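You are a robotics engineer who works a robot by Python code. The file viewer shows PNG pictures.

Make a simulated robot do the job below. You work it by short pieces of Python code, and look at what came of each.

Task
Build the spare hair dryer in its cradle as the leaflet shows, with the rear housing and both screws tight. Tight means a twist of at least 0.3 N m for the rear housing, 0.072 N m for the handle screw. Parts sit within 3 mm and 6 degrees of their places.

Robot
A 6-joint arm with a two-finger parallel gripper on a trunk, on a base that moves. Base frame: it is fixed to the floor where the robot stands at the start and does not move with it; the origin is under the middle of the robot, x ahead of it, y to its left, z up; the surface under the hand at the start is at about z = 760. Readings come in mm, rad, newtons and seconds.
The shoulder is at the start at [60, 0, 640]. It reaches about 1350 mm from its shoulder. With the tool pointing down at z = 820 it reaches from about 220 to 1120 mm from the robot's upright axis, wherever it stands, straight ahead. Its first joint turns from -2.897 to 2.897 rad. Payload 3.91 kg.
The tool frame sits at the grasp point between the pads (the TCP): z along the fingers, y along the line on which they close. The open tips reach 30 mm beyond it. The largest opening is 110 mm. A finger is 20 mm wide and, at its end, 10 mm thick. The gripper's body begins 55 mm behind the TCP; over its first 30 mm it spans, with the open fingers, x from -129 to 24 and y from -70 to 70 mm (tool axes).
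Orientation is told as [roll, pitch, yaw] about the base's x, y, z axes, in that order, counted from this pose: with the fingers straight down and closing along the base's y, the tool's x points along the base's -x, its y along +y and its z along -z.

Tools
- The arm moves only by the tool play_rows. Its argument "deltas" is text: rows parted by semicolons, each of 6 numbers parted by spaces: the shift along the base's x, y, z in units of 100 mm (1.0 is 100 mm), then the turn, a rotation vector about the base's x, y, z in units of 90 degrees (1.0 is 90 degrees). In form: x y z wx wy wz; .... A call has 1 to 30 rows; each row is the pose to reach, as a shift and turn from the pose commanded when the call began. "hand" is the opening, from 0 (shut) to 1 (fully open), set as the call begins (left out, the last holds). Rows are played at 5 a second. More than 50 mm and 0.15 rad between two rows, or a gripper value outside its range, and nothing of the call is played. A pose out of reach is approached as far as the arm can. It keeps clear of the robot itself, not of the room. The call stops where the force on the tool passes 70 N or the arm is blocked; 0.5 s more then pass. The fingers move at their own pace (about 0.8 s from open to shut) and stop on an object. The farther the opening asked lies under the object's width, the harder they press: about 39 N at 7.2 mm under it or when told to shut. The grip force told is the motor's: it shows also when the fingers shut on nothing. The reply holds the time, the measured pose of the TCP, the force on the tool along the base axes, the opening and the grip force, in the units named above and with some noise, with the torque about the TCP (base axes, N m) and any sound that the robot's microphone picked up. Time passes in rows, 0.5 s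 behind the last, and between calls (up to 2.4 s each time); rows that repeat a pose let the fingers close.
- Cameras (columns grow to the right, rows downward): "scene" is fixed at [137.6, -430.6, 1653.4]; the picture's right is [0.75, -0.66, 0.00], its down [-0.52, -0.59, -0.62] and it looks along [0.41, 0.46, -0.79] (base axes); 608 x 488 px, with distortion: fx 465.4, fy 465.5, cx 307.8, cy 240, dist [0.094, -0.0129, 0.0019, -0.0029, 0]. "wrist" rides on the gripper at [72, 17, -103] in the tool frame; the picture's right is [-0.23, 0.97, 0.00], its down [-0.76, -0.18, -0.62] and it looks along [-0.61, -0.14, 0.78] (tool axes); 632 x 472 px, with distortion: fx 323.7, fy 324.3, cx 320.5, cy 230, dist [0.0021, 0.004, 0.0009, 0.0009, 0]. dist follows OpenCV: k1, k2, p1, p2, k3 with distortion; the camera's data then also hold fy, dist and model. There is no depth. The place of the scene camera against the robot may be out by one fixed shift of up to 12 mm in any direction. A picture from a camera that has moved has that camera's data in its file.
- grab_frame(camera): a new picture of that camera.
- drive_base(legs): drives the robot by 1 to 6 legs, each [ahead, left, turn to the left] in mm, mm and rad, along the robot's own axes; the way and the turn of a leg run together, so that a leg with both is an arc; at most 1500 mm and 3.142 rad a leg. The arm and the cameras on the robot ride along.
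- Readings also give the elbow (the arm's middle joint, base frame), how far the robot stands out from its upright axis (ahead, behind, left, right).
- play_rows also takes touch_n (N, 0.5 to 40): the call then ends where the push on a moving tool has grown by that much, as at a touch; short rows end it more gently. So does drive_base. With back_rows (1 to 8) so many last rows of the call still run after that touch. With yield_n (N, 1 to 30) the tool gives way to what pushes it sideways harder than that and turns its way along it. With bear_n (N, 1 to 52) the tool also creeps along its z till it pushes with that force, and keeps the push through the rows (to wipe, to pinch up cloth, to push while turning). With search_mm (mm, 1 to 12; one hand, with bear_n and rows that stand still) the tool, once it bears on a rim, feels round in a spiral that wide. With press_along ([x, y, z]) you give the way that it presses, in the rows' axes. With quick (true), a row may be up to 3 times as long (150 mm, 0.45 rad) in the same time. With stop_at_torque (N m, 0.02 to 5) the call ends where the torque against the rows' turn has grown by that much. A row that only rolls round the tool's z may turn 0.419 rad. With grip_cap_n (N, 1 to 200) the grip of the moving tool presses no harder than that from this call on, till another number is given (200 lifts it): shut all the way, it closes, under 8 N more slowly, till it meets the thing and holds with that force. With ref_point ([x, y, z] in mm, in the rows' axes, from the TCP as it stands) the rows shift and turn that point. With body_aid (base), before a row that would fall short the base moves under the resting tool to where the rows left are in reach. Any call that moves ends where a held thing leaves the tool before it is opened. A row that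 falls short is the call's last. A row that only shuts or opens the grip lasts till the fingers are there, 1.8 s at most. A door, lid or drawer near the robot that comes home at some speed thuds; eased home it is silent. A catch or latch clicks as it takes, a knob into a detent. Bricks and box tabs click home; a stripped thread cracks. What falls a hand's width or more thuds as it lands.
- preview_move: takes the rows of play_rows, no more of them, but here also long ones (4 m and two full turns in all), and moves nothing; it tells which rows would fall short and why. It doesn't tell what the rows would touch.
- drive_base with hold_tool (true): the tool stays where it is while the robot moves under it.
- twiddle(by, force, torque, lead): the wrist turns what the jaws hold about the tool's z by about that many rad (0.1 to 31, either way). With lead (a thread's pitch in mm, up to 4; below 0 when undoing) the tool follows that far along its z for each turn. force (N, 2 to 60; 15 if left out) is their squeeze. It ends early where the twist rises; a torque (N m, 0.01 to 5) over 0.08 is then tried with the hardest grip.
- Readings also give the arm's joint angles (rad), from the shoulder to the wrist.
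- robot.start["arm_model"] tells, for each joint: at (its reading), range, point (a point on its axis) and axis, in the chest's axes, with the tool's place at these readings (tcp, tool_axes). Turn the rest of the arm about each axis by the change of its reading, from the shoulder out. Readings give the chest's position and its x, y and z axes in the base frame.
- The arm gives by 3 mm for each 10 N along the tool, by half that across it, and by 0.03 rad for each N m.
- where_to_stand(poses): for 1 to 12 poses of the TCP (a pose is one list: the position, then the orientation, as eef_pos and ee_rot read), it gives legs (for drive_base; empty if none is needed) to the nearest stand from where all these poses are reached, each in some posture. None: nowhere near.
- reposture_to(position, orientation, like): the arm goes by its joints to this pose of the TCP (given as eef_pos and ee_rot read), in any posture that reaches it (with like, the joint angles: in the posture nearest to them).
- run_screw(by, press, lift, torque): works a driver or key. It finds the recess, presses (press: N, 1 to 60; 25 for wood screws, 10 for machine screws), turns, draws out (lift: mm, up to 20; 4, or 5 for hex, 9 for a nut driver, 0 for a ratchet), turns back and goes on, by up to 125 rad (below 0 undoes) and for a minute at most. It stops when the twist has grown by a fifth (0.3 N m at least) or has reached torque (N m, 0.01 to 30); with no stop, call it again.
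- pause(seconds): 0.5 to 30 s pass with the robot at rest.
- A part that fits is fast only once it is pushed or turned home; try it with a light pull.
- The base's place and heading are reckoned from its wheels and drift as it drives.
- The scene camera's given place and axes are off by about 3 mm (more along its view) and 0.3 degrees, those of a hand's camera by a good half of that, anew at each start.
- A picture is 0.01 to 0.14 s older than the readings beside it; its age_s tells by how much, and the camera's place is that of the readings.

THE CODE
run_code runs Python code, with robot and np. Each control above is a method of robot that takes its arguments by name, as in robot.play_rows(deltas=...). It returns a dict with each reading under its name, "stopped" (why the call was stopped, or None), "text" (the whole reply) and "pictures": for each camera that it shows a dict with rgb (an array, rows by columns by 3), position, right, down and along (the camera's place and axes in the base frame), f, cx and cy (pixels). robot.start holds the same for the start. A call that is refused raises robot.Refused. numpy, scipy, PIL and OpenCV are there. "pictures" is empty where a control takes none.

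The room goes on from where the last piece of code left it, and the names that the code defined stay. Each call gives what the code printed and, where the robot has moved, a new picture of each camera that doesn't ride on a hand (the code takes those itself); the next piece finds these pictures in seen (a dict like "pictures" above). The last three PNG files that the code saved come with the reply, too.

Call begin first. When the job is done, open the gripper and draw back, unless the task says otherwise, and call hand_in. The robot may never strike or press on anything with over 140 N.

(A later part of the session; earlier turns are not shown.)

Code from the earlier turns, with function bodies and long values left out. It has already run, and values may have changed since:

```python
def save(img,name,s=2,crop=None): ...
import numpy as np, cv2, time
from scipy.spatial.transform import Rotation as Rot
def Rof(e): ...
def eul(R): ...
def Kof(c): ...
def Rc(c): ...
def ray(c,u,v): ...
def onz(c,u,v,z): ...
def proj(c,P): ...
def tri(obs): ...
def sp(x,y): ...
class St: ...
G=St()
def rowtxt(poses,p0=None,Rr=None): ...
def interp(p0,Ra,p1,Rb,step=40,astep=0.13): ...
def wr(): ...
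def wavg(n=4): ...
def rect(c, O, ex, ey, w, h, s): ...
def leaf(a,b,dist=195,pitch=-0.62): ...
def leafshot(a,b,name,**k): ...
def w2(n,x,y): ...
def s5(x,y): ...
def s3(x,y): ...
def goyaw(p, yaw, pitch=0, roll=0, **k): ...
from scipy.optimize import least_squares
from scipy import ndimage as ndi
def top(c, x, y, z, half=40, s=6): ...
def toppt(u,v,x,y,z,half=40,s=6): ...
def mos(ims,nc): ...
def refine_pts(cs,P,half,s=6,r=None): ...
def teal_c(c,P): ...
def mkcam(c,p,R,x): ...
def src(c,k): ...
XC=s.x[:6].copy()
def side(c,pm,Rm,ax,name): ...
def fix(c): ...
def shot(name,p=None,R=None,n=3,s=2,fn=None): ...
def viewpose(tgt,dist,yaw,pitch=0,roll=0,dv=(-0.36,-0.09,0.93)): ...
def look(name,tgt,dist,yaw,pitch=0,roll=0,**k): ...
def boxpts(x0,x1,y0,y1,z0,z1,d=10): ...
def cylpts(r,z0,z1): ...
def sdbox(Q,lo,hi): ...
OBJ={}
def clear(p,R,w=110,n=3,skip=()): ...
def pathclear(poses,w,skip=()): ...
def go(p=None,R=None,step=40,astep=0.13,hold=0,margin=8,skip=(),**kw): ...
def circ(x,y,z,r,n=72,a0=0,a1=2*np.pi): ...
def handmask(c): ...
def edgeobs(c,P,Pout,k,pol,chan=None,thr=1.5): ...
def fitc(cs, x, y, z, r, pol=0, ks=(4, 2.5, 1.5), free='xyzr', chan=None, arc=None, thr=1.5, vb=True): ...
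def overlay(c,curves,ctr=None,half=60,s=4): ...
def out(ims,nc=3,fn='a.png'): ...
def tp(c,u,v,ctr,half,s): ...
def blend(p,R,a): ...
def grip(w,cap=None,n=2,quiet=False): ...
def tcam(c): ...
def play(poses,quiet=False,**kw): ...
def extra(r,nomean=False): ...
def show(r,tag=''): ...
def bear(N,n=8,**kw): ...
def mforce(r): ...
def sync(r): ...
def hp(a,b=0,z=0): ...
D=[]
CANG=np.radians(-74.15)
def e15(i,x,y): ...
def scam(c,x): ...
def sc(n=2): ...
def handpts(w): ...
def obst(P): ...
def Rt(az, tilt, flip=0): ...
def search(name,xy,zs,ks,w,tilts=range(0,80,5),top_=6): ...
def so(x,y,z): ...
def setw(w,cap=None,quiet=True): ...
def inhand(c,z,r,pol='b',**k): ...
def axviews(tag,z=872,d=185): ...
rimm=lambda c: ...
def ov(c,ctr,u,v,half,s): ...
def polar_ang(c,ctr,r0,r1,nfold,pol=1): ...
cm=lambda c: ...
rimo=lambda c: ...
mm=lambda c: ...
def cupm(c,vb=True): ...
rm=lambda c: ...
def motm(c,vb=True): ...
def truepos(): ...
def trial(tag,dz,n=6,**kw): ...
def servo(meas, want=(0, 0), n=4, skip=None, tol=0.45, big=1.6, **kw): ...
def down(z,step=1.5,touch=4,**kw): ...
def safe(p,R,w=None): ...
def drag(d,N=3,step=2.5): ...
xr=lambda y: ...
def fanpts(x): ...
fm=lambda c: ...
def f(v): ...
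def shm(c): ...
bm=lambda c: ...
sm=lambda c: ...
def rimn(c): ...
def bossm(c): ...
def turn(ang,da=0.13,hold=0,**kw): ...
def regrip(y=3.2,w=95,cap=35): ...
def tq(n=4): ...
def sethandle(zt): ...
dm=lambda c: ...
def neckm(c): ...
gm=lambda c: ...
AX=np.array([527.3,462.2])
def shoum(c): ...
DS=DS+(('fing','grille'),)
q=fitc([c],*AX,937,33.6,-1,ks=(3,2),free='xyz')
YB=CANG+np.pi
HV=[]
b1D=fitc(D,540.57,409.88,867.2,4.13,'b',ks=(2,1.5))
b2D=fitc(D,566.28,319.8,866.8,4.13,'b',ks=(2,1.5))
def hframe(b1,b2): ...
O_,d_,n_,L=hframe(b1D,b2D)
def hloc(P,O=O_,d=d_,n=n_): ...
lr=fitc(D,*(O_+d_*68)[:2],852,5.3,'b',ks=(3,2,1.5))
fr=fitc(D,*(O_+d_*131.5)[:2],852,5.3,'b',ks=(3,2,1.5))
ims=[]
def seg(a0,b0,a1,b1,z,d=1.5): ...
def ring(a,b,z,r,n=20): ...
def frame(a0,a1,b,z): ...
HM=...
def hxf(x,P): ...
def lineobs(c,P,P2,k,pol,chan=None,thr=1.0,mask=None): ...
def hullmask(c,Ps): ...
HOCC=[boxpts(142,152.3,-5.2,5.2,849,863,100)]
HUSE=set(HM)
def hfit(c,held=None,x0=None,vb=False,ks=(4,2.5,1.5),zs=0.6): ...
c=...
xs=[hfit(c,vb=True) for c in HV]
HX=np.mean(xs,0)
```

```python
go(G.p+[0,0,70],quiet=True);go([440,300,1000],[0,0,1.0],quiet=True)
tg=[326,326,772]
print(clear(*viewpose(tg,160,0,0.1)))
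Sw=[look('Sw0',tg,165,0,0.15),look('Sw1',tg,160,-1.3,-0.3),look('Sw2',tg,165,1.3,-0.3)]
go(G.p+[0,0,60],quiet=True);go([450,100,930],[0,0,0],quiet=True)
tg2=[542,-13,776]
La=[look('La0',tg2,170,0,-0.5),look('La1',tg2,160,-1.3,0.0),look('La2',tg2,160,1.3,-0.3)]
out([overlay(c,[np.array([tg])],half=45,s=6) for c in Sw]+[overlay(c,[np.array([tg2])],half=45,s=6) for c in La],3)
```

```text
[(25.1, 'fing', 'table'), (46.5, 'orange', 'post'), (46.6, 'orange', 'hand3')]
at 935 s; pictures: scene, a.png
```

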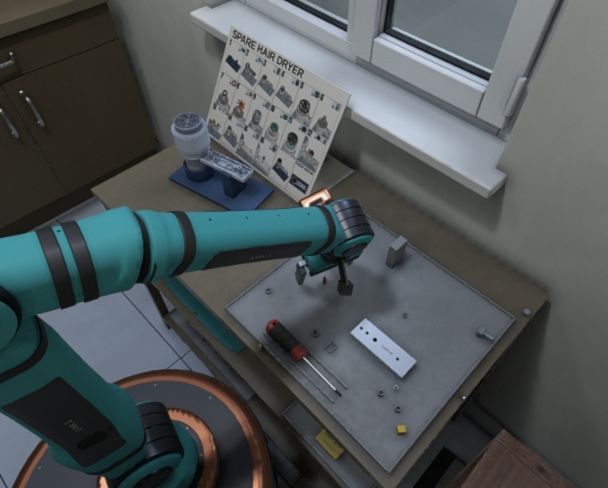

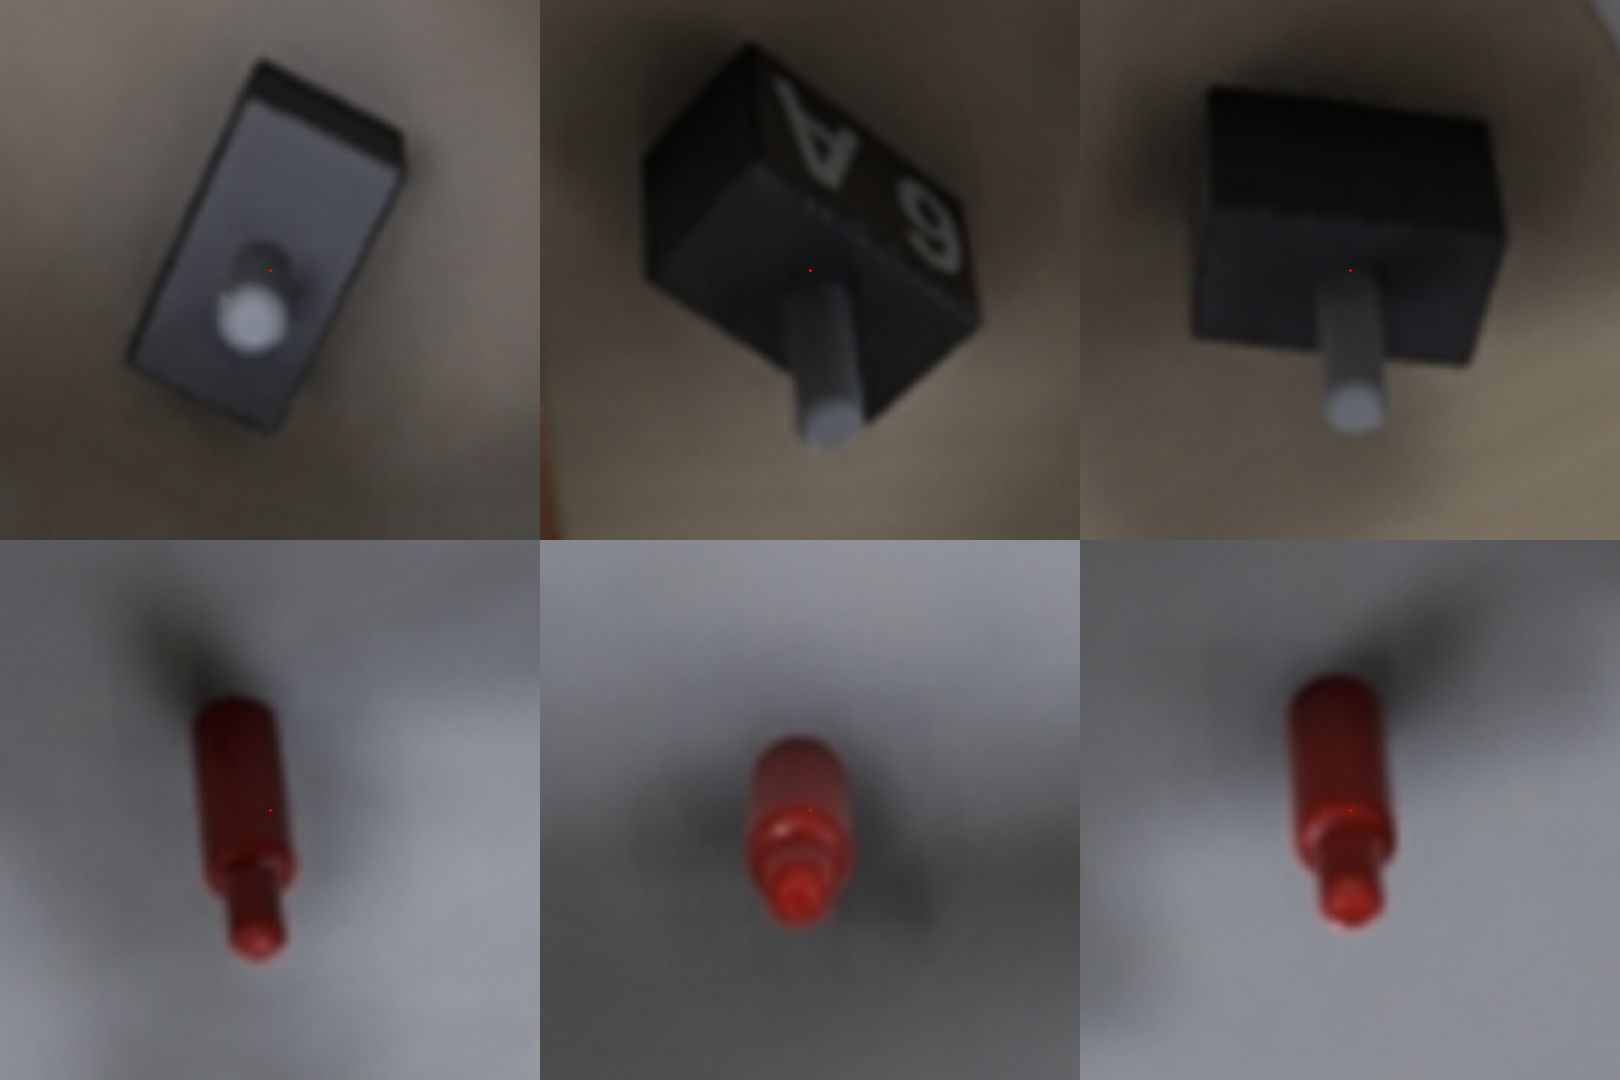

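```python
def boxc(x):
    cx,cy,yaw,L,W,z0,z1=x;c_,s_=np.cos(yaw),np.sin(yaw)
    return np.array([[cx+a*c_-b*s_,cy+a*s_+b*c_,z] for z in (z0,z1) for a,b in ((L/2,W/2),(-L/2,W/2),(-L/2,-W/2),(L/2,-W/2))])
def fitbox(obs,x0,free=range(7),sig=0.5):
    # obs: list of (cam,u,v,level) level 0 bottom,1 top
    x=np.array(x0,float);free=list(free);cams=[]
    for o in obs:
        if not any(o[0] is c for c in cams): cams.append(o[0])
    ci=[[o[0] is c for c in cams].index(True) for o in obs];sh=np.zeros((len(cams),3))
    for it in range(3):
        C_=boxc(x);idx=[4*o[3]+np.linalg.norm(proj(o[0],C_[4*o[3]:4*o[3]+4]+sh[k])-o[1:3],axis=1).argmin() for o,k in zip(obs,ci)]
        def f(v):
            xx=x.copy();xx[free]=v[:len(free)];s_=v[len(free):].reshape(-1,3);C_=boxc(xx)
            return np.r_[np.concatenate([proj(o[0],C_[i]+s_[k])[0]-o[1:3] for o,i,k in zip(obs,idx,ci)]),s_.ravel()/sig*0.4]
        s=least_squares(f,np.r_[x[free],sh.ravel()]);x[free]=s.x[:len(free)];sh=s.x[len(free):].reshape(-1,3)
    print('box',x,'yaw deg %.1f'%np.degrees(x[2]),'rms %.2f'%np.std(s.fun));return x
ob=[]
for i,tp_,bt_ in ((0,[(251,97),(406,172),(273,433),(126,360)],[(262,60),(402,130)]),(1,[(762,165),(982,322),(647,278)],[(750,42),(960,200),(642,160)]),(2,[(1207,207),(1506,235),(1469,367),(1192,337)],[(1211,87),(1488,121)])):
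    ob+=[(*ov(Sw[i],tg,u%540,v,45,6),1) for u,v in tp_]+[(*ov(Sw[i],tg,u%540,v,45,6),0) for u,v in bt_]
swb=fitbox(ob,[327,327,-0.7,24,14,760.3,775])
print('pin',tri([ov(Sw[0],tg,252,320,45,6),ov(Sw[1],tg,832-540,424,45,6),ov(Sw[2],tg,1355-1080,408,45,6)]))
lt,rs=tri([ov(La[0],tg2,258,938-540,45,6),ov(La[1],tg2,799-540,898-540,45,6),ov(La[2],tg2,1351-1080,902-540,45,6)]);print('lamp top',lt,rs)
ls,rs=tri([ov(La[0],tg2,251,872-540,45,6),ov(La[1],tg2,800-540,852-540,45,6),ov(La[2],tg2,1345-1080,840-540,45,6)]);print('lamp shoulder',ls,rs)
lb=fitc(La,ls[0],ls[1],765.3,4,-1,chan=[1,-1,0],arc='near',free='xyr',ks=(3,2))
```

```text
box [325.98 325.46  -0.68  23.2   13.17 759.6  774.79] yaw deg -38.8 rms 0.35
pin (array([326.09, 325.37, 788.59]), [array([-0. ,  1.9]), array([-1.2, -0.5]), array([ 0.5, -0.2])])
lamp top [541.47 -14.95 788.75] [array([ 0.4, -0.3]), array([0.6, 0.8]), array([ 0.6, -0.2])]
lamp shoulder [541.62 -14.74 781.71] [array([ 0.7, -0.9]), array([0.7, 1.5]), array([0.5, 0.1])]
circle [541.68 -14.46 765.3    3.29] n 90 mad 0.42
at 935 s; pictures: none, as the robot has not moved
```

```python
TILT=np.radians(15)
def Ry_(yaw,tilt=TILT): return Rot.from_euler('z',yaw).as_matrix()@Rof([0,-tilt,0])
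def servo2(meas,hpnt,n=4,tol=0.45,big=1.6,skip=None,dither=0.25,nmax=4):
    a=G.alpha;G.alpha=0;k=0;log=[]
    try:
      for i in range(n+nmax):
        c=shot('sv',n=2);d=meas(c)-(c['P']+c['R']@hpnt);e_=np.r_[d[:2],0];log.append(d)
        k=1 if (np.linalg.norm(e_)>big and i<3) else k+1
        if i>=n-1 and (np.linalg.norm(e_)<tol*2 or i==n+nmax-1): G.pend=e_/k;break
        go(G.p+e_/k+[0,0,dither*(-1)**i],hold=1,quiet=True,skip=DS if skip is None else skip)
    finally: G.alpha=a
    print('  servo',' '.join(str(x) for x in log));return c,d
def vcam(c,R):
    d=mkcam(c,np.zeros(3),R,XC);d.pop('hm',None);d['P']=np.zeros(3);d['R']=R;return d
def edges_fit(c,x,mk,segs,pol,free,chan=None,ks=(4,2,1.5),thr=0.7,vb=False):
    # mk(x)-> corner array; segs: list of (i,j); fits the free parameters to picture edges
    x=np.array(x,float);t=np.linspace(0.12,0.88,9)[:,None]
    def pts(x):
        C_=mk(x);return np.vstack([C_[i]*(1-t)+C_[j]*t for i,j in segs]),np.vstack([C_[i]*(0.98-t)+C_[j]*(t+0.02) for i,j in segs])
    for k in ks:
        ok,e_,nr=lineobs(c,*pts(x),k,pol,chan,thr)
        def f(v):
            xx=x.copy();xx[free]=v;return np.r_[((proj(c,pts(xx)[0])-e_)*nr).sum(1)[ok],(v-x[free])*0.02]
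        s=least_squares(f,x[free],loss='soft_l1',f_scale=0.4);x[free]=s.x
    if vb: print('fit',x,'n',ok.sum(),'mad %.2f'%np.median(np.abs(s.fun)))
    return x
def wire(C_,segs=((0,1),(1,2),(2,3),(3,0),(4,5),(5,6),(6,7),(7,4),(0,4),(1,5),(2,6),(3,7))):
    t=np.linspace(0,1,7)[:,None];return np.vstack([C_[i]*(1-t)+C_[j]*t for i,j in segs])
def silh(c,C_):
    uv=proj(c,C_).astype(np.float32);h=cv2.convexHull(uv,returnPoints=False)[:,0];return [(h[i],h[(i+1)%len(h)]) for i in range(len(h))]
def boxm(c,x,free=[0,1,2],**k): return edges_fit(c,x,boxc,silh(c,boxc(x)),0,free,**k)
sw=np.array([326,325.45,swb[2],23.6,13.6,760.3,775.0])
for c in Sw: boxm(c,sw,[0,1,2,3,4],vb=True)
go(G.p+[0,0,70],quiet=True);RS=Ry_(sw[2]);hpS=np.array([0,0,30.])
go([340,300,900],RS,quiet=True,hand=26/110);setw(26)
go(np.r_[sw[:2],794]-RS@hpS,hold=1,quiet=True,step=20)
c=shot('x');x=boxm(c,sw,vb=True);out([overlay(c,[wire(boxc(x))],half=50,s=7)],1)
```

```text
fit [324.81 325.57  -0.68  23.48  13.44 760.3  775.  ] n 54 mad 0.21
fit [326.11 325.16  -0.68  23.79  12.67 760.3  775.  ] n 48 mad 0.21
fit [326.13 325.25  -0.69  23.3   13.81 760.3  775.  ] n 51 mad 0.22
fit [326.66 326.17  -0.7   23.6   13.6  760.3  775.  ] n 48 mad 0.17
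at 942 s; pictures: scene, a.png
```

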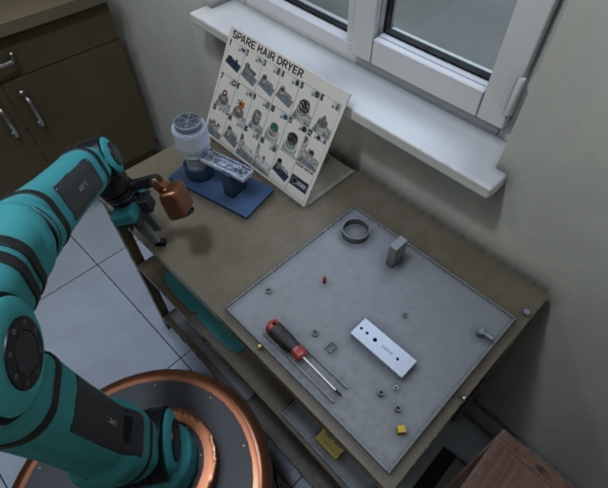

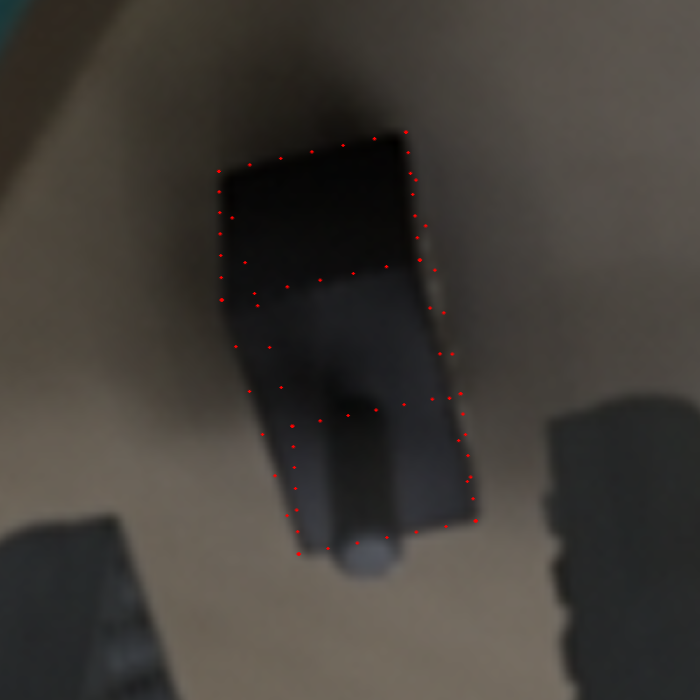

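```python
import inspect
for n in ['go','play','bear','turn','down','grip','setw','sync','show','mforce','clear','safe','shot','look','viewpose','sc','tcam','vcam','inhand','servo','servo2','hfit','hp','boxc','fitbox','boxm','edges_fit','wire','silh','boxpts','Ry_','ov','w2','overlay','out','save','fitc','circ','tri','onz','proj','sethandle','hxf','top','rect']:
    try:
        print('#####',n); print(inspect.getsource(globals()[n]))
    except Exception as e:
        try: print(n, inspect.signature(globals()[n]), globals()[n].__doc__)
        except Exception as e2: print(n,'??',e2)
print(OBJ); print(DS)
print(G.p,eul(G.R),G.pend)
```

```text
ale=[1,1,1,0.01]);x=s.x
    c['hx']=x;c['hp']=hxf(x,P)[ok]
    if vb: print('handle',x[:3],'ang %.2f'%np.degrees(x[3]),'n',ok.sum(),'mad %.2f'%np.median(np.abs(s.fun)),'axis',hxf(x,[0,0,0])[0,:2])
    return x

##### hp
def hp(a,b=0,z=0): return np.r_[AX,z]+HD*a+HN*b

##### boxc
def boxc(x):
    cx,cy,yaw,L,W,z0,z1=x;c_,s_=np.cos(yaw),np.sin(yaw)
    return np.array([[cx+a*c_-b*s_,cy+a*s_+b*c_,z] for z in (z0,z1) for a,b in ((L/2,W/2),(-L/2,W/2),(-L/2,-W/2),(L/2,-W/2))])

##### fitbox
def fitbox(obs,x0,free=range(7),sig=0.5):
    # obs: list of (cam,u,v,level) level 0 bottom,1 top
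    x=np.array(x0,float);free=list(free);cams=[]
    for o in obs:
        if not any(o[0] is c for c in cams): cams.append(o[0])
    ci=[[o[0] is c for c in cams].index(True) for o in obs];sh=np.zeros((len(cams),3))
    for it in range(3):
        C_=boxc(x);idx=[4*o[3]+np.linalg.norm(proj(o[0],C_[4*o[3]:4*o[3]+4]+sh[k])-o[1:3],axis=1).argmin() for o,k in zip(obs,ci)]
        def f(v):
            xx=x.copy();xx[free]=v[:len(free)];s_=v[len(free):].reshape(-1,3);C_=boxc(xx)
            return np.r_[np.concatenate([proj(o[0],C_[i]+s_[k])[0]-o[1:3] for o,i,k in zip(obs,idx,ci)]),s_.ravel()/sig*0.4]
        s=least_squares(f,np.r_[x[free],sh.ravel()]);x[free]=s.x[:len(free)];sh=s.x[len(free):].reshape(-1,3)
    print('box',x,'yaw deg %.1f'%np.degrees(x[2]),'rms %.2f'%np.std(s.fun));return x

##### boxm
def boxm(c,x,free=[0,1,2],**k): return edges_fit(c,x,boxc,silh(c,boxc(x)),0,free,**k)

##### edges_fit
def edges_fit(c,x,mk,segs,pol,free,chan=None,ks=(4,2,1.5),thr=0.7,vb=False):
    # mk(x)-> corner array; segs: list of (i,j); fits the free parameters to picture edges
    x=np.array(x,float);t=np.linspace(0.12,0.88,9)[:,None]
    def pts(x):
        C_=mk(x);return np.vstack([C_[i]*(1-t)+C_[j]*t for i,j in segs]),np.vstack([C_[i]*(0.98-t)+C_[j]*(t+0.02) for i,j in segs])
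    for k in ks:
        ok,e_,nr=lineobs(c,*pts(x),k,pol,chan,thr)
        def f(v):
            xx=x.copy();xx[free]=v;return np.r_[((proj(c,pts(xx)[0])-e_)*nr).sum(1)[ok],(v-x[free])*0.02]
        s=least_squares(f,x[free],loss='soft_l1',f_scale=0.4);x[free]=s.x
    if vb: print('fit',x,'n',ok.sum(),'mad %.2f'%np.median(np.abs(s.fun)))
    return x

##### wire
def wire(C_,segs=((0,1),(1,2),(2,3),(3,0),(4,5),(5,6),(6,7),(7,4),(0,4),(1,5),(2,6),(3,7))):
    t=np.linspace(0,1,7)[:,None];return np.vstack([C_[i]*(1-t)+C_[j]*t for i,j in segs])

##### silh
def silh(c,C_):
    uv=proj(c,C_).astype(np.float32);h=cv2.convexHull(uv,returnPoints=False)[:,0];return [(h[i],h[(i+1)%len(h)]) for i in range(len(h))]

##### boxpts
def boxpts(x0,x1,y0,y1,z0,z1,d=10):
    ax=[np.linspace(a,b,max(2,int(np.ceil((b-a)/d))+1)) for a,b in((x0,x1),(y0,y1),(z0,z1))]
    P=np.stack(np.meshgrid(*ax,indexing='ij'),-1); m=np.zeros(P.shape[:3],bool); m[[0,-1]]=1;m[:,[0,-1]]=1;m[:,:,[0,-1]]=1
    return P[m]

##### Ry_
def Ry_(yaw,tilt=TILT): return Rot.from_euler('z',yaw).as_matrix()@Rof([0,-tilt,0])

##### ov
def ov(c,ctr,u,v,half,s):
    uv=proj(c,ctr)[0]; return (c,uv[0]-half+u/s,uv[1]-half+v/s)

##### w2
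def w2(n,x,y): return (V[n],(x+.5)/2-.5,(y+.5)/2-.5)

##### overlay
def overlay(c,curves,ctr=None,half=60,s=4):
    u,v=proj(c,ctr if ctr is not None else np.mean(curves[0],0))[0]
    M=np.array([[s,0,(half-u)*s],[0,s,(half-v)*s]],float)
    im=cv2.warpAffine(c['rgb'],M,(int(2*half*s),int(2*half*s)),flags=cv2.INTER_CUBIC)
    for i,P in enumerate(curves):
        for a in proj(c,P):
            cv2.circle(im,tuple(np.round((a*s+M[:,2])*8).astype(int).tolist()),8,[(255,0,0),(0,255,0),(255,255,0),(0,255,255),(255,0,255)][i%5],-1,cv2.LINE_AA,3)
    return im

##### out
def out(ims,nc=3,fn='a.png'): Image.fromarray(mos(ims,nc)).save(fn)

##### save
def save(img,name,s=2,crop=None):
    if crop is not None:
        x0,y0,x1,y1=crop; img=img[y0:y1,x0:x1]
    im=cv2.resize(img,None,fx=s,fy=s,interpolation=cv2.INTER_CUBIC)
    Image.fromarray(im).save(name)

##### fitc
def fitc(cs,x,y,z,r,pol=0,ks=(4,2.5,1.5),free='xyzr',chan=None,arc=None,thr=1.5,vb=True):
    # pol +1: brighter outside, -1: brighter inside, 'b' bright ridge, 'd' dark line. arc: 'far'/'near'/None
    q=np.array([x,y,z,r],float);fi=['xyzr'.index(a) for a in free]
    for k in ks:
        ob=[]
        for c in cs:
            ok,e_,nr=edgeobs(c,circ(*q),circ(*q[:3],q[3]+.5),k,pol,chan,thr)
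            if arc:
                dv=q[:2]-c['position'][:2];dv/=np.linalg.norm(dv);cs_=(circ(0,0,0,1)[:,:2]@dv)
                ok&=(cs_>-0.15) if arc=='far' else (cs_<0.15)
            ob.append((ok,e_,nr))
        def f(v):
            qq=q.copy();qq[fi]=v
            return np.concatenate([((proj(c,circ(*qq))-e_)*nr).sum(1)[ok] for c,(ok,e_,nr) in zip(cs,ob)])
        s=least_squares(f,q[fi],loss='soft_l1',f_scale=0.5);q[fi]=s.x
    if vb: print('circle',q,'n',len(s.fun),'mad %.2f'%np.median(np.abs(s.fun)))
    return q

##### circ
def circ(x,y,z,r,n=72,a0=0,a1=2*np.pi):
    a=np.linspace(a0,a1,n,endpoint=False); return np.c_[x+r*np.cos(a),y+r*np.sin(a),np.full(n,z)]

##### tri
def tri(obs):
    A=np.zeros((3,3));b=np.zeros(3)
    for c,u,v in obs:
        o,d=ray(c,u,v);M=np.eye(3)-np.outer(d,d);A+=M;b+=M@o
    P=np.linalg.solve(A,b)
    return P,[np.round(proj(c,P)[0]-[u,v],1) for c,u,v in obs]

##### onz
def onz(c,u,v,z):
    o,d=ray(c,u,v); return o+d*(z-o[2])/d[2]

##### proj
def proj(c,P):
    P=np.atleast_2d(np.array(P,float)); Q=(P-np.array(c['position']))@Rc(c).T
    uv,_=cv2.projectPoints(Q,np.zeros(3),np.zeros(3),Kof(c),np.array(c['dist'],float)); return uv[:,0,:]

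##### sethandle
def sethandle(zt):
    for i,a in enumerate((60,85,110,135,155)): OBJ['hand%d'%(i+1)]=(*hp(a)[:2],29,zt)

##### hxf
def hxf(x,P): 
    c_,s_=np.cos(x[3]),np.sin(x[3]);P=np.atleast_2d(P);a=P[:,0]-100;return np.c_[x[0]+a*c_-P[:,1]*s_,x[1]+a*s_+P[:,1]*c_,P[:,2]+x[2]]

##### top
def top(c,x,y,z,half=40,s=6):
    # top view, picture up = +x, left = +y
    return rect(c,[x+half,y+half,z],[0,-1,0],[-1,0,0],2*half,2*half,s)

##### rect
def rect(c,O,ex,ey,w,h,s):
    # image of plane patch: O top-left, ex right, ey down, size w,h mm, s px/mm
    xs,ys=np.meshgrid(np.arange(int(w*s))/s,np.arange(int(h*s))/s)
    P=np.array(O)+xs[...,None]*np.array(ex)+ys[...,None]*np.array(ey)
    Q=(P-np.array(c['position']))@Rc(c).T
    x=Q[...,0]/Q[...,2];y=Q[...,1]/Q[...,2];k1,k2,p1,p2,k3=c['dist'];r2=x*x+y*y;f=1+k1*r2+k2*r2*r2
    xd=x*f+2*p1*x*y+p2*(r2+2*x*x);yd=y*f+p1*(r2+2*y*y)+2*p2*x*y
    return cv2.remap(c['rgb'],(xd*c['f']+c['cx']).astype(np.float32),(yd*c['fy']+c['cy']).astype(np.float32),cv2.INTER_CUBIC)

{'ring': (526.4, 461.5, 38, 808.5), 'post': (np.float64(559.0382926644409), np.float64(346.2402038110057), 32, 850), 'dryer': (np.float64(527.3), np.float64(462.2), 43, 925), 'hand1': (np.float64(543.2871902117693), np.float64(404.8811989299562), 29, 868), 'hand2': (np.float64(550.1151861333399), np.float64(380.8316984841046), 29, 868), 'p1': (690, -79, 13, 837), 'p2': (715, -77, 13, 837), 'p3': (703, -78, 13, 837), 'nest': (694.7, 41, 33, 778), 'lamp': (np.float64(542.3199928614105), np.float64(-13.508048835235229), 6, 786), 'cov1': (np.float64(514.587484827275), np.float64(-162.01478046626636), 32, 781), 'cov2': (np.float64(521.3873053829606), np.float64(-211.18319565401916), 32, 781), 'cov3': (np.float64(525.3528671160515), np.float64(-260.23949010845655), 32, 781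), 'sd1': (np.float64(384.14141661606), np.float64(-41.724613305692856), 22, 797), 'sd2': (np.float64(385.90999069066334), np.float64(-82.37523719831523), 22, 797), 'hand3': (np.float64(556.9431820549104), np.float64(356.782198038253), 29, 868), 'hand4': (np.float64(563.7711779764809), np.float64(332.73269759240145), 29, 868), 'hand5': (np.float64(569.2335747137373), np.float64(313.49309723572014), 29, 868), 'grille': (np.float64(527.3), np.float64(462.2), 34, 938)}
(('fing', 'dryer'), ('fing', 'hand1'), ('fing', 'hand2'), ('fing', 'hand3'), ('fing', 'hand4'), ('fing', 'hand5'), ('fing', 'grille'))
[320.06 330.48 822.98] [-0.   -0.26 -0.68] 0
at 942 s; pictures: none, as the robot has not moved
```

```python
def msw(c):
    global sw
    sw=boxm(c,sw); return np.r_[sw[:2],769]
c,d=servo2(msw,hpS,n=3)
print(sw,G.pend)
out([overlay(c,[wire(boxc(sw))],half=50,s=6),c['rgb']],2)
```

```text
servo [  0.84  -0.35 -24.83] [  0.14  -0.93 -24.81] [ -1.04   0.32 -24.04] [ -0.82   1.57 -23.39] [  0.26   0.45 -23.37]
[325.3  326.01  -0.7   23.6   13.6  760.3  775.  ] [0.05 0.09 0.  ]
Traceback (most recent call last):
  File "code119", line 6, in <module>
    out([overlay(c,[wire(boxc(sw))],half=50,s=6),c['rgb']],2)
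    ~~~^^^^^^^^^^^^^^^^^^^^^^^^^^^^^^^^^^^^^^^^^^^^^^^^^^^^^^
  File "code20", line 94, in out
    def out(ims,nc=3,fn='a.png'): Image.fromarray(mos(ims,nc)).save(fn)
                                                  ~~~^^^^^^^^
  File "code13", line 19, in mos
    return np.vstack([np.hstack(ims[i:i+nc]) for i in range(0,len(ims),nc)])
                      ~~~~~~~~~^^^^^^^^^^^^^
ValueError: all the input array dimensions except for the concatenation axis must match exactly, but along dimension 0, the array at index 0 has size 600 and the array at index 1 has size 472
at 944 s; pictures: scene
```

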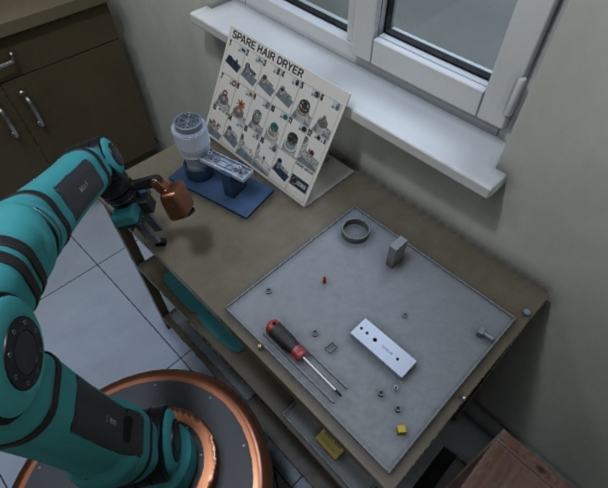

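```python
out([overlay(c,[wire(boxc(sw))],half=50,s=6)],1); save(c['rgb'],'b.png',1.5)
```

```text
at 944 s; pictures: a.png, b.png
```

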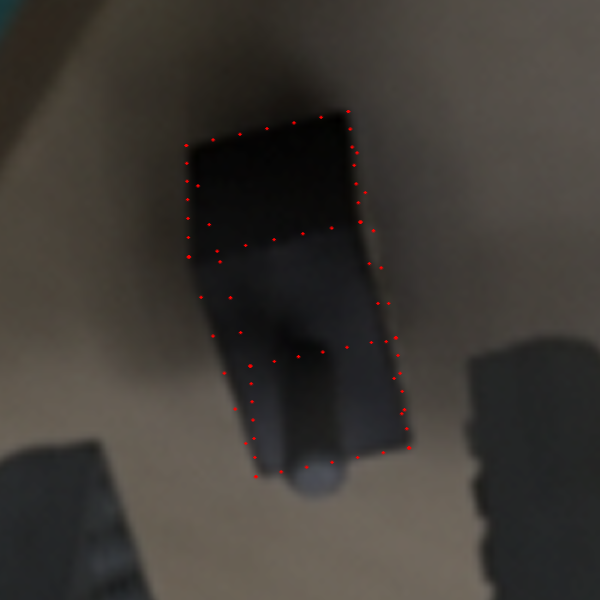

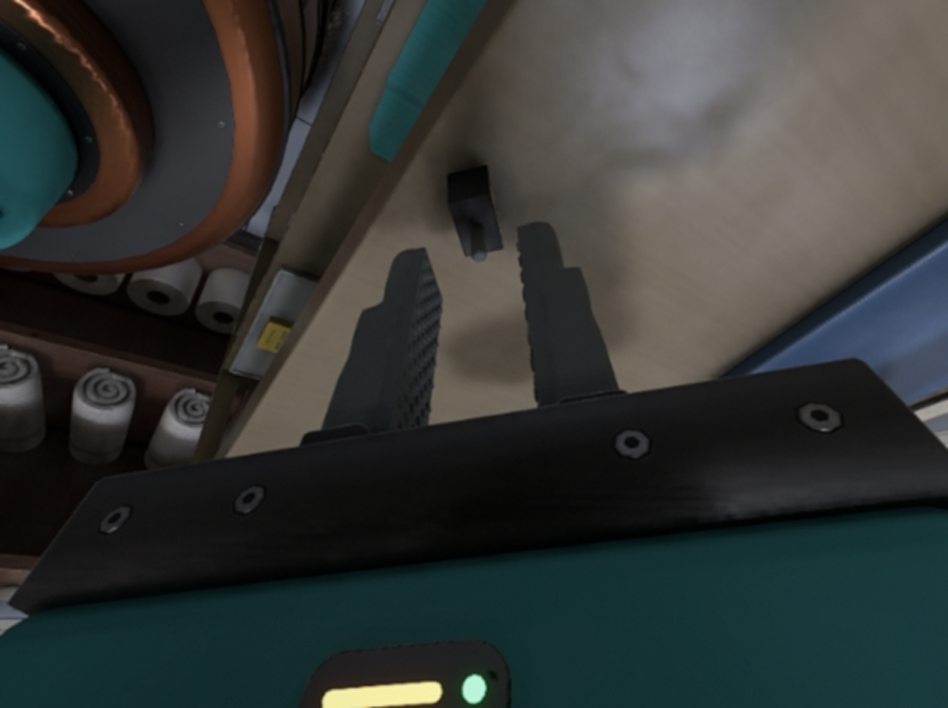

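```python
tipz=lambda:(G.p+G.R@hpS)[2]
print(tipz())
r=down(G.p[2]-(tipz()-769.3),step=4,touch=4)
show(r)
c=shot('sw1',n=2); m=msw(c); d=m-(c['P']+c['R']@hpS); print('d',d,'tool',c['R'].T@d, 'tip',c['P']+c['R']@hpS, sw)
out([overlay(c,[wire(boxc(sw))],half=60,s=5)],1)
```

```text
794.0072155643155
 t946 p [320.1, 331.6, 797.2] e [-0.002, -0.262, -0.677] F [-0.3, -0.7, 0.1] T [-0.03, -0.01, -0.02] w 26.0 gf 0.1 | 
 t946 p [320.1, 331.6, 797.2] e [-0.002, -0.262, -0.677] F [-0.3, -0.7, 0.1] T [-0.03, -0.01, -0.02] w 26.0 gf 0.1 | 
d [ 0.16 -0.59  1.09] tool [-0.76 -0.36 -0.93] tip [325.34 326.96 767.91] [325.51 326.37  -0.7   23.6   13.6  760.3  775.  ]
at 946 s; pictures: scene, a.png
```

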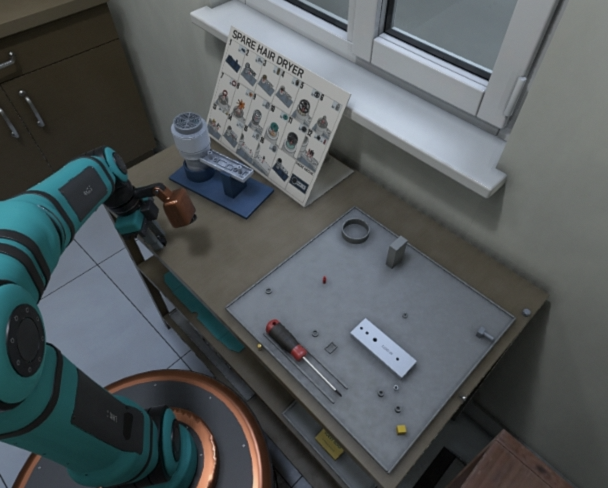

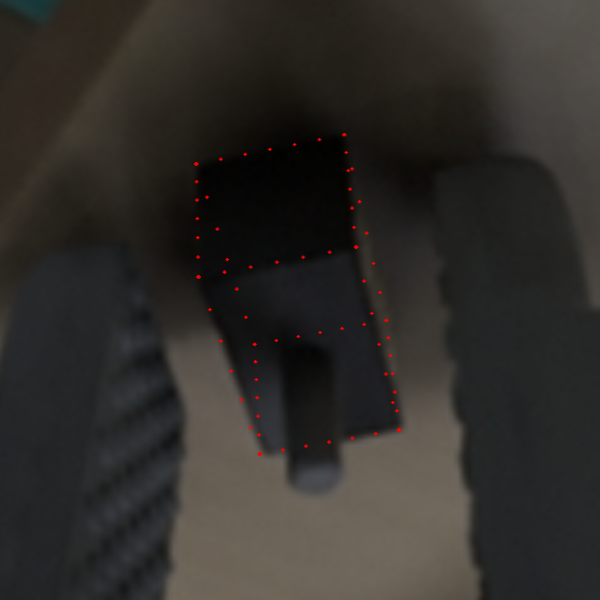

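```python
go(G.p+[0,0,1.6],hold=1,quiet=True)
r=setw(0,cap=20,quiet=False); r=grip(0,n=3)
c=shot('sw2',n=2); m=msw(c); d=m-(c['P']+c['R']@hpS); print('d',d,'tool',c['R'].T@d, 'tip',c['P']+c['R']@hpS, sw)
im1=overlay(c,[wire(boxc(sw))],half=60,s=5)
swb=np.r_[sw[:2],760.3]-c['P']; print('bottom rel TCP',swb, 'tool',c['R'].T@swb)
go(G.p+[0,0,40],step=10,hold=1)
c=shot('sw3',n=3); v=vcam(c,G.R)
x=sw.copy(); x[:2]=swb[:2]; x[5]=swb[2]; x[6]=swb[2]+14.7
x2=boxm(v,x,vb=True)
out([im1,overlay(v,[wire(boxc(x2))],half=60,s=5)],2)
```

```text
t948 p [319.7, 331.3, 799.0] e [0.003, -0.261, -0.678] F [-0.2, -1.4, 0.8] T [0.05, 0.03, 0.01] w 12.9 gf 18.0 | mean force: [-0.04, -0.08, 0.11]
 t948 p [319.9, 331.3, 799.0] e [0.0, -0.262, -0.677] F [0.4, 0.1, 0.6] T [0.02, -0.03, 0.0] w 12.9 gf 18.1 | mean force: [-0.18, -0.11, 0.05]
d [ 0.15 -0.16 -0.88] tool [ 0.02 -0.03  0.91] tip [325.27 326.47 769.88] [325.42 326.31  -0.67  23.6   13.6  760.3  775.  ]
bottom rel TCP [  6.21  -5.04 -38.56] tool [ 2.28 -0.03 39.31]
 t950 p [320.0, 330.6, 839.1] e [0.0, -0.262, -0.677] F [0.0, 0.6, 0.0] T [0.03, -0.02, -0.04] w 12.9 gf 17.5 | 
fit [  6.37  -5.06  -0.68  23.6   13.6  -38.56 -23.86] n 17 mad 0.08
at 950 s; pictures: scene, a.png
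```

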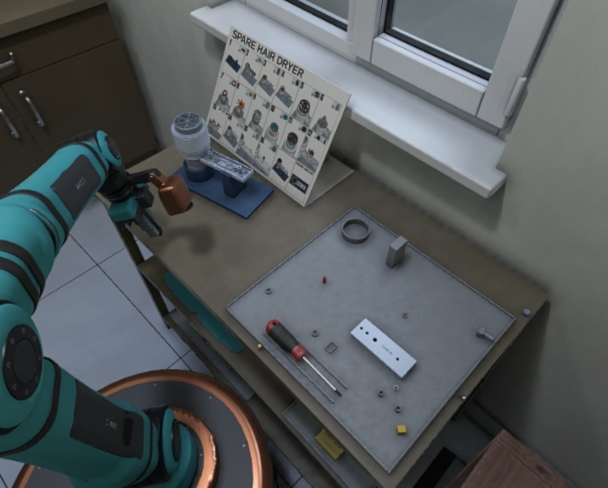

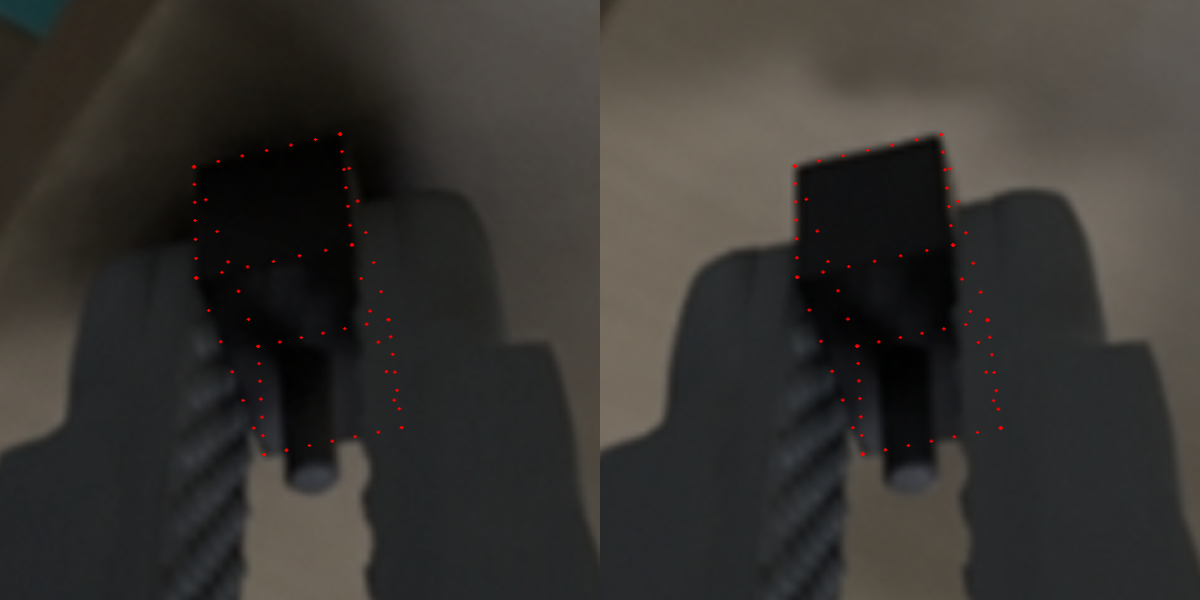

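```python
hb=G.R.T@np.r_[x2[:2],x2[5]]; print(hb)
heldS=(boxc(x2))@G.R
print('YB',YB,np.degrees(YB), HX[3]+np.pi)
RB=Ry_(HX[3]+np.pi)
tgt=hxf(HX,[89.55,0,848.6])[0]
pf=tgt-RB@hb
print(pf, clear(pf,RB,14,4,skip=[s for s in DS if 'hand' in s[1]]), clear(pf+[0,0,30],RB,14,4))
go([380,300,1010],quiet=True)
go([450,300,1010],Ry_(0.6),quiet=True)
go(pf+[0,0,110],RB,quiet=True)
go(pf+[0,0,22],RB,step=20,hold=2,skip=DS)
c=shot('h1',n=3); x=hfit(c,heldS,vb=True)
d=hxf(x,[89.55,0,848.6])[0]-(c['P']+c['R']@hb); print(d)
out([overlay(c,[c['hp'],wire(heldS@c['R'].T+c['P'])],ctr=tgt,half=130,s=4)],1)
```

```text
[ 2.13  0.08 39.35]
YB 1.8474310132359977 105.85 1.837431156560326
[552.16 368.35 887.16] [(5.6, 'fing', 'post'), (14.0, 'orange', 'grille'), (27.0, 'orange', 'dryer'), (36.9, 'fing', 'dryer')] [(17.6, 'fing', 'hand2'), (17.6, 'fing', 'hand3'), (18.9, 'fing', 'hand4'), (19.9, 'fing', 'hand1')]
 t958 p [551.5, 370.1, 910.5] e [-0.002, -0.262, 1.837] F [-0.3, -0.4, -0.2] T [0.01, 0.0, 0.02] w 12.9 gf 17.9 | mean force: [0.72, 0.64, -0.85]
handle [553.23 365.43   2.17] ang -74.68 n 143 mad 0.16 axis [526.82 461.88]
[  1.34  -2.49 -21.19]
at 958 s; pictures: scene, a.png
```

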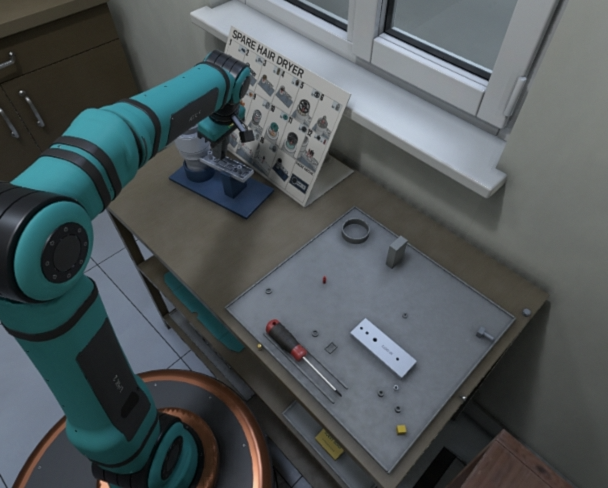

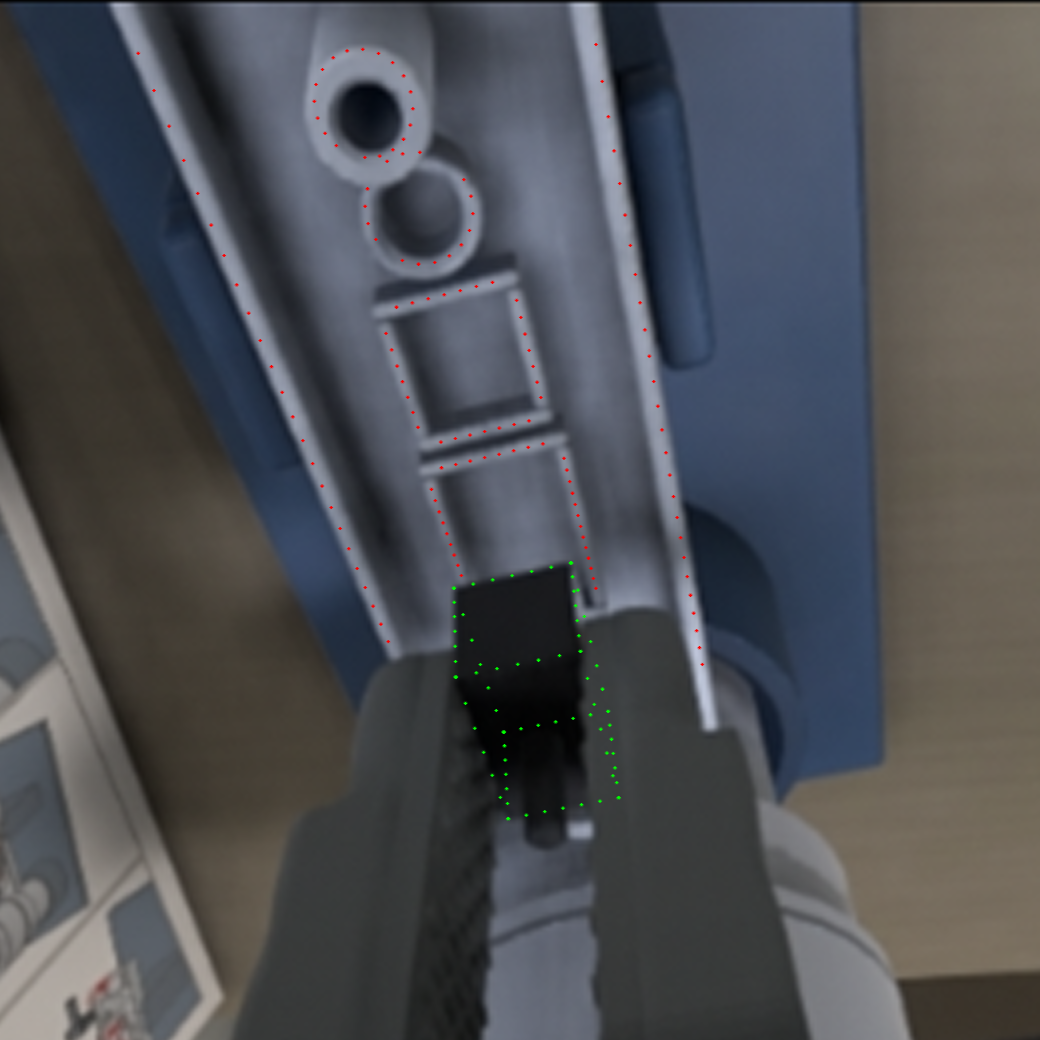

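```python
print({k:np.round([HM[k][0][:,2].mean()],1) for k in HM})
go(G.p+[1.0,-1.8,-11],step=6,hold=2,skip=DS+('post',))
for i in range(2):
    c=shot('h2',n=3)
    for zs in (0.1,0.6,5):
        x=hfit(c,heldS,vb=True,zs=zs); d=hxf(x,[89.55,0,848.6])[0]-(c['P']+c['R']@hb); print(zs,d, c['tp'],c['P'])
out([overlay(c,[c['hp'],wire(heldS@c['R'].T+c['P'])],ctr=tgt,half=130,s=4)],1)
```

```text
{'b1': array([867.]), 'b2': array([867.]), 'lamp': array([852.6]), 'fuse': array([852.6]), 'sw': array([852.6]), 'cap': array([852.6]), 'rel': array([852.6]), 'w1': array([854.6]), 'w2': array([854.6]), 'w3': array([854.6])}
 t959 p [551.5, 366.8, 898.1] e [-0.002, -0.264, 1.837] F [-0.3, -0.3, -0.2] T [-0.05, -0.03, -0.03] w 12.9 gf 18.2 | mean force: [-0.14, -0.18, -0.78]
handle [552.95 365.64   0.68] ang -74.42 n 130 mad 0.24 axis [526.08 461.96]
0.1 [ 1.02  0.36 -9.41] [551.5 366.8 898.1] [551.26 367.43 897.23]
handle [552.94 365.63   0.7 ] ang -74.42 n 130 mad 0.24 axis [526.08 461.96]
0.6 [ 1.02  0.36 -9.39] [551.5 366.8 898.1] [551.26 367.43 897.23]
handle [552.94 365.59   0.79] ang -74.44 n 130 mad 0.22 axis [526.12 461.92]
5 [ 1.02  0.31 -9.3 ] [551.5 366.8 898.1] [551.26 367.43 897.23]
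handle [552.94 365.67   0.62] ang -74.38 n 130 mad 0.25 axis [526.02 461.98]
0.1 [ 1.01  0.39 -9.47] [551.5 366.8 898.1] [551.26 367.43 897.23]
handle [552.95 365.66   0.65] ang -74.41 n 130 mad 0.24 axis [526.06 461.98]
0.6 [ 1.02  0.38 -9.44] [551.5 366.8 898.1] [551.26 367.43 897.23]
handle [552.95 365.61   0.74] ang -74.43 n 130 mad 0.23 axis [526.11 461.94]
5 [ 1.03  0.33 -9.35] [551.5 366.8 898.1] [551.26 367.43 897.23]
at 959 s; pictures: scene, a.png
```

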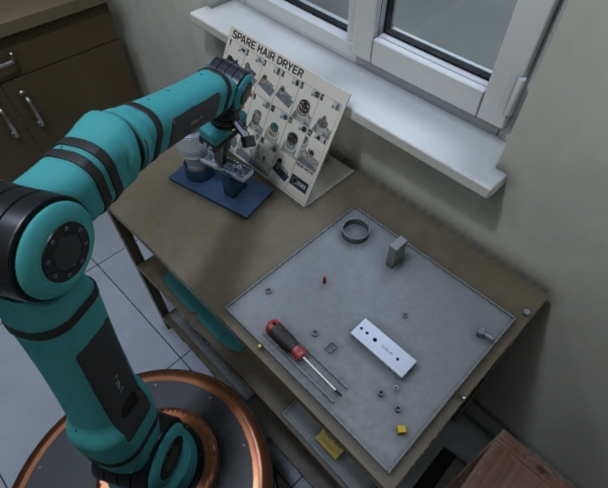

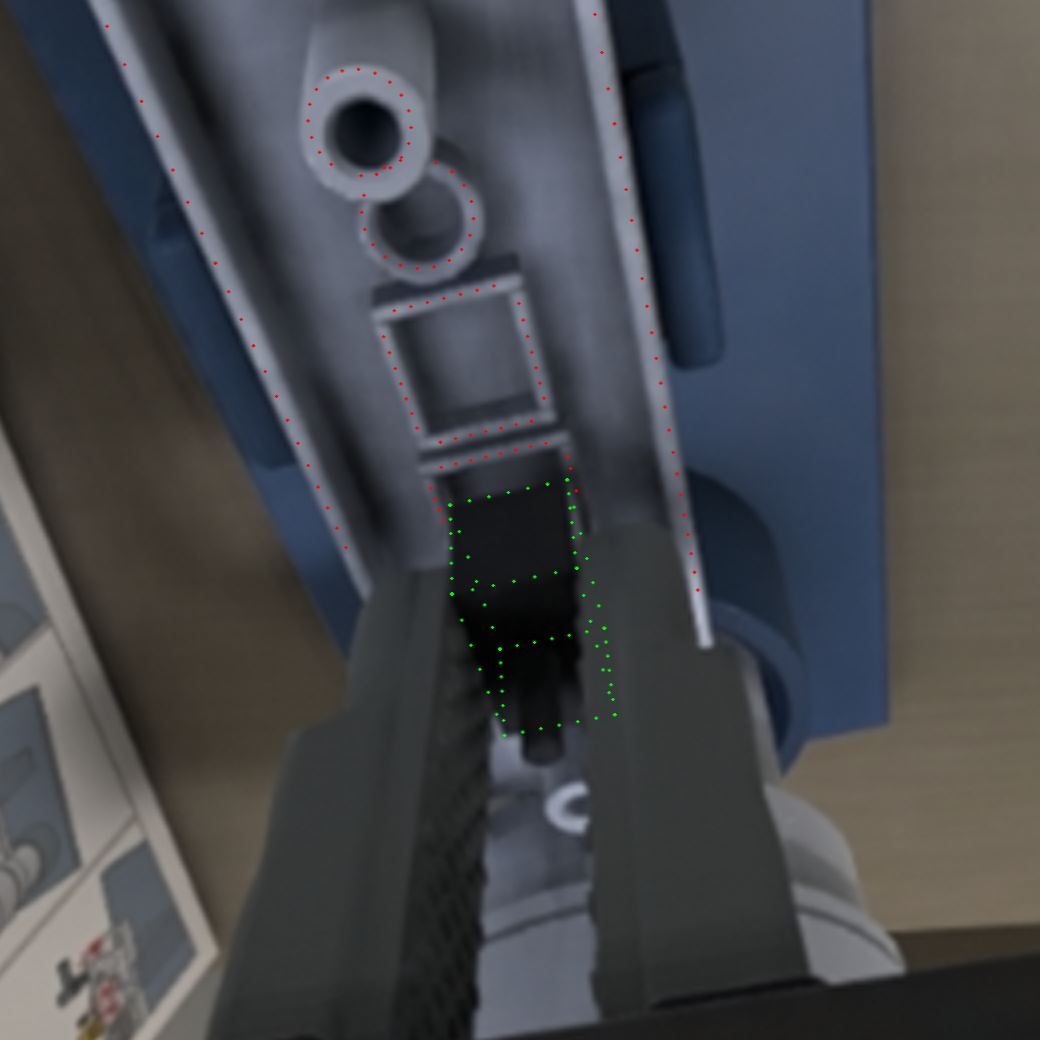

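```python
HUSE.discard('b2'); HUSE.discard('b1')
DH=DS+('post',)
def mh(a,z,held,b=0):
    def f(c):
        x=hfit(c,held,zs=0.6); return hxf(x,[a,b,z])[0]
    return f
go(G.p+[0.6,0.2,-2.5],step=6,hold=2,skip=DH,quiet=True)
c,d=servo2(mh(89.55,848.6,heldS),hb,n=3,skip=DH)
print(c['hx'],G.pend)
zb=lambda:(G.p+G.R@hb)[2]
print(zb())
r=down(G.p[2]-(zb()-847.0),step=1.5,touch=4,skip=DH)
c=shot('h3',n=3); x=hfit(c,heldS,vb=True); print(hxf(x,[89.55,0,848.6])[0]-(c['P']+c['R']@hb), zb())
out([overlay(c,[c['hp'],wire(heldS@c['R'].T+c['P'])],ctr=tgt,half=80,s=6)],1)
```

```text
servo [-0.63 -0.12 -7.56] [ 0.73 -0.03 -8.1 ] [-0.29  0.41 -7.42]
[553.94 365.66   0.48  -1.3 ] [-0.1   0.14  0.  ]
857.4713932290671
 t963 p [553.5, 366.6, 890.9] e [-0.003, -0.264, 1.837] F [0.1, -0.4, -0.1] T [-0.01, 0.01, -0.03] w 12.9 gf 18.3 | stopped in row 6: TOUCH
handle [553.61 364.49   1.57] ang -74.73 n 90 mad 0.08 axis [527.27 460.96]
[-0.66  0.7  -2.19] 852.3620273128954
at 963 s; pictures: scene, a.png
```

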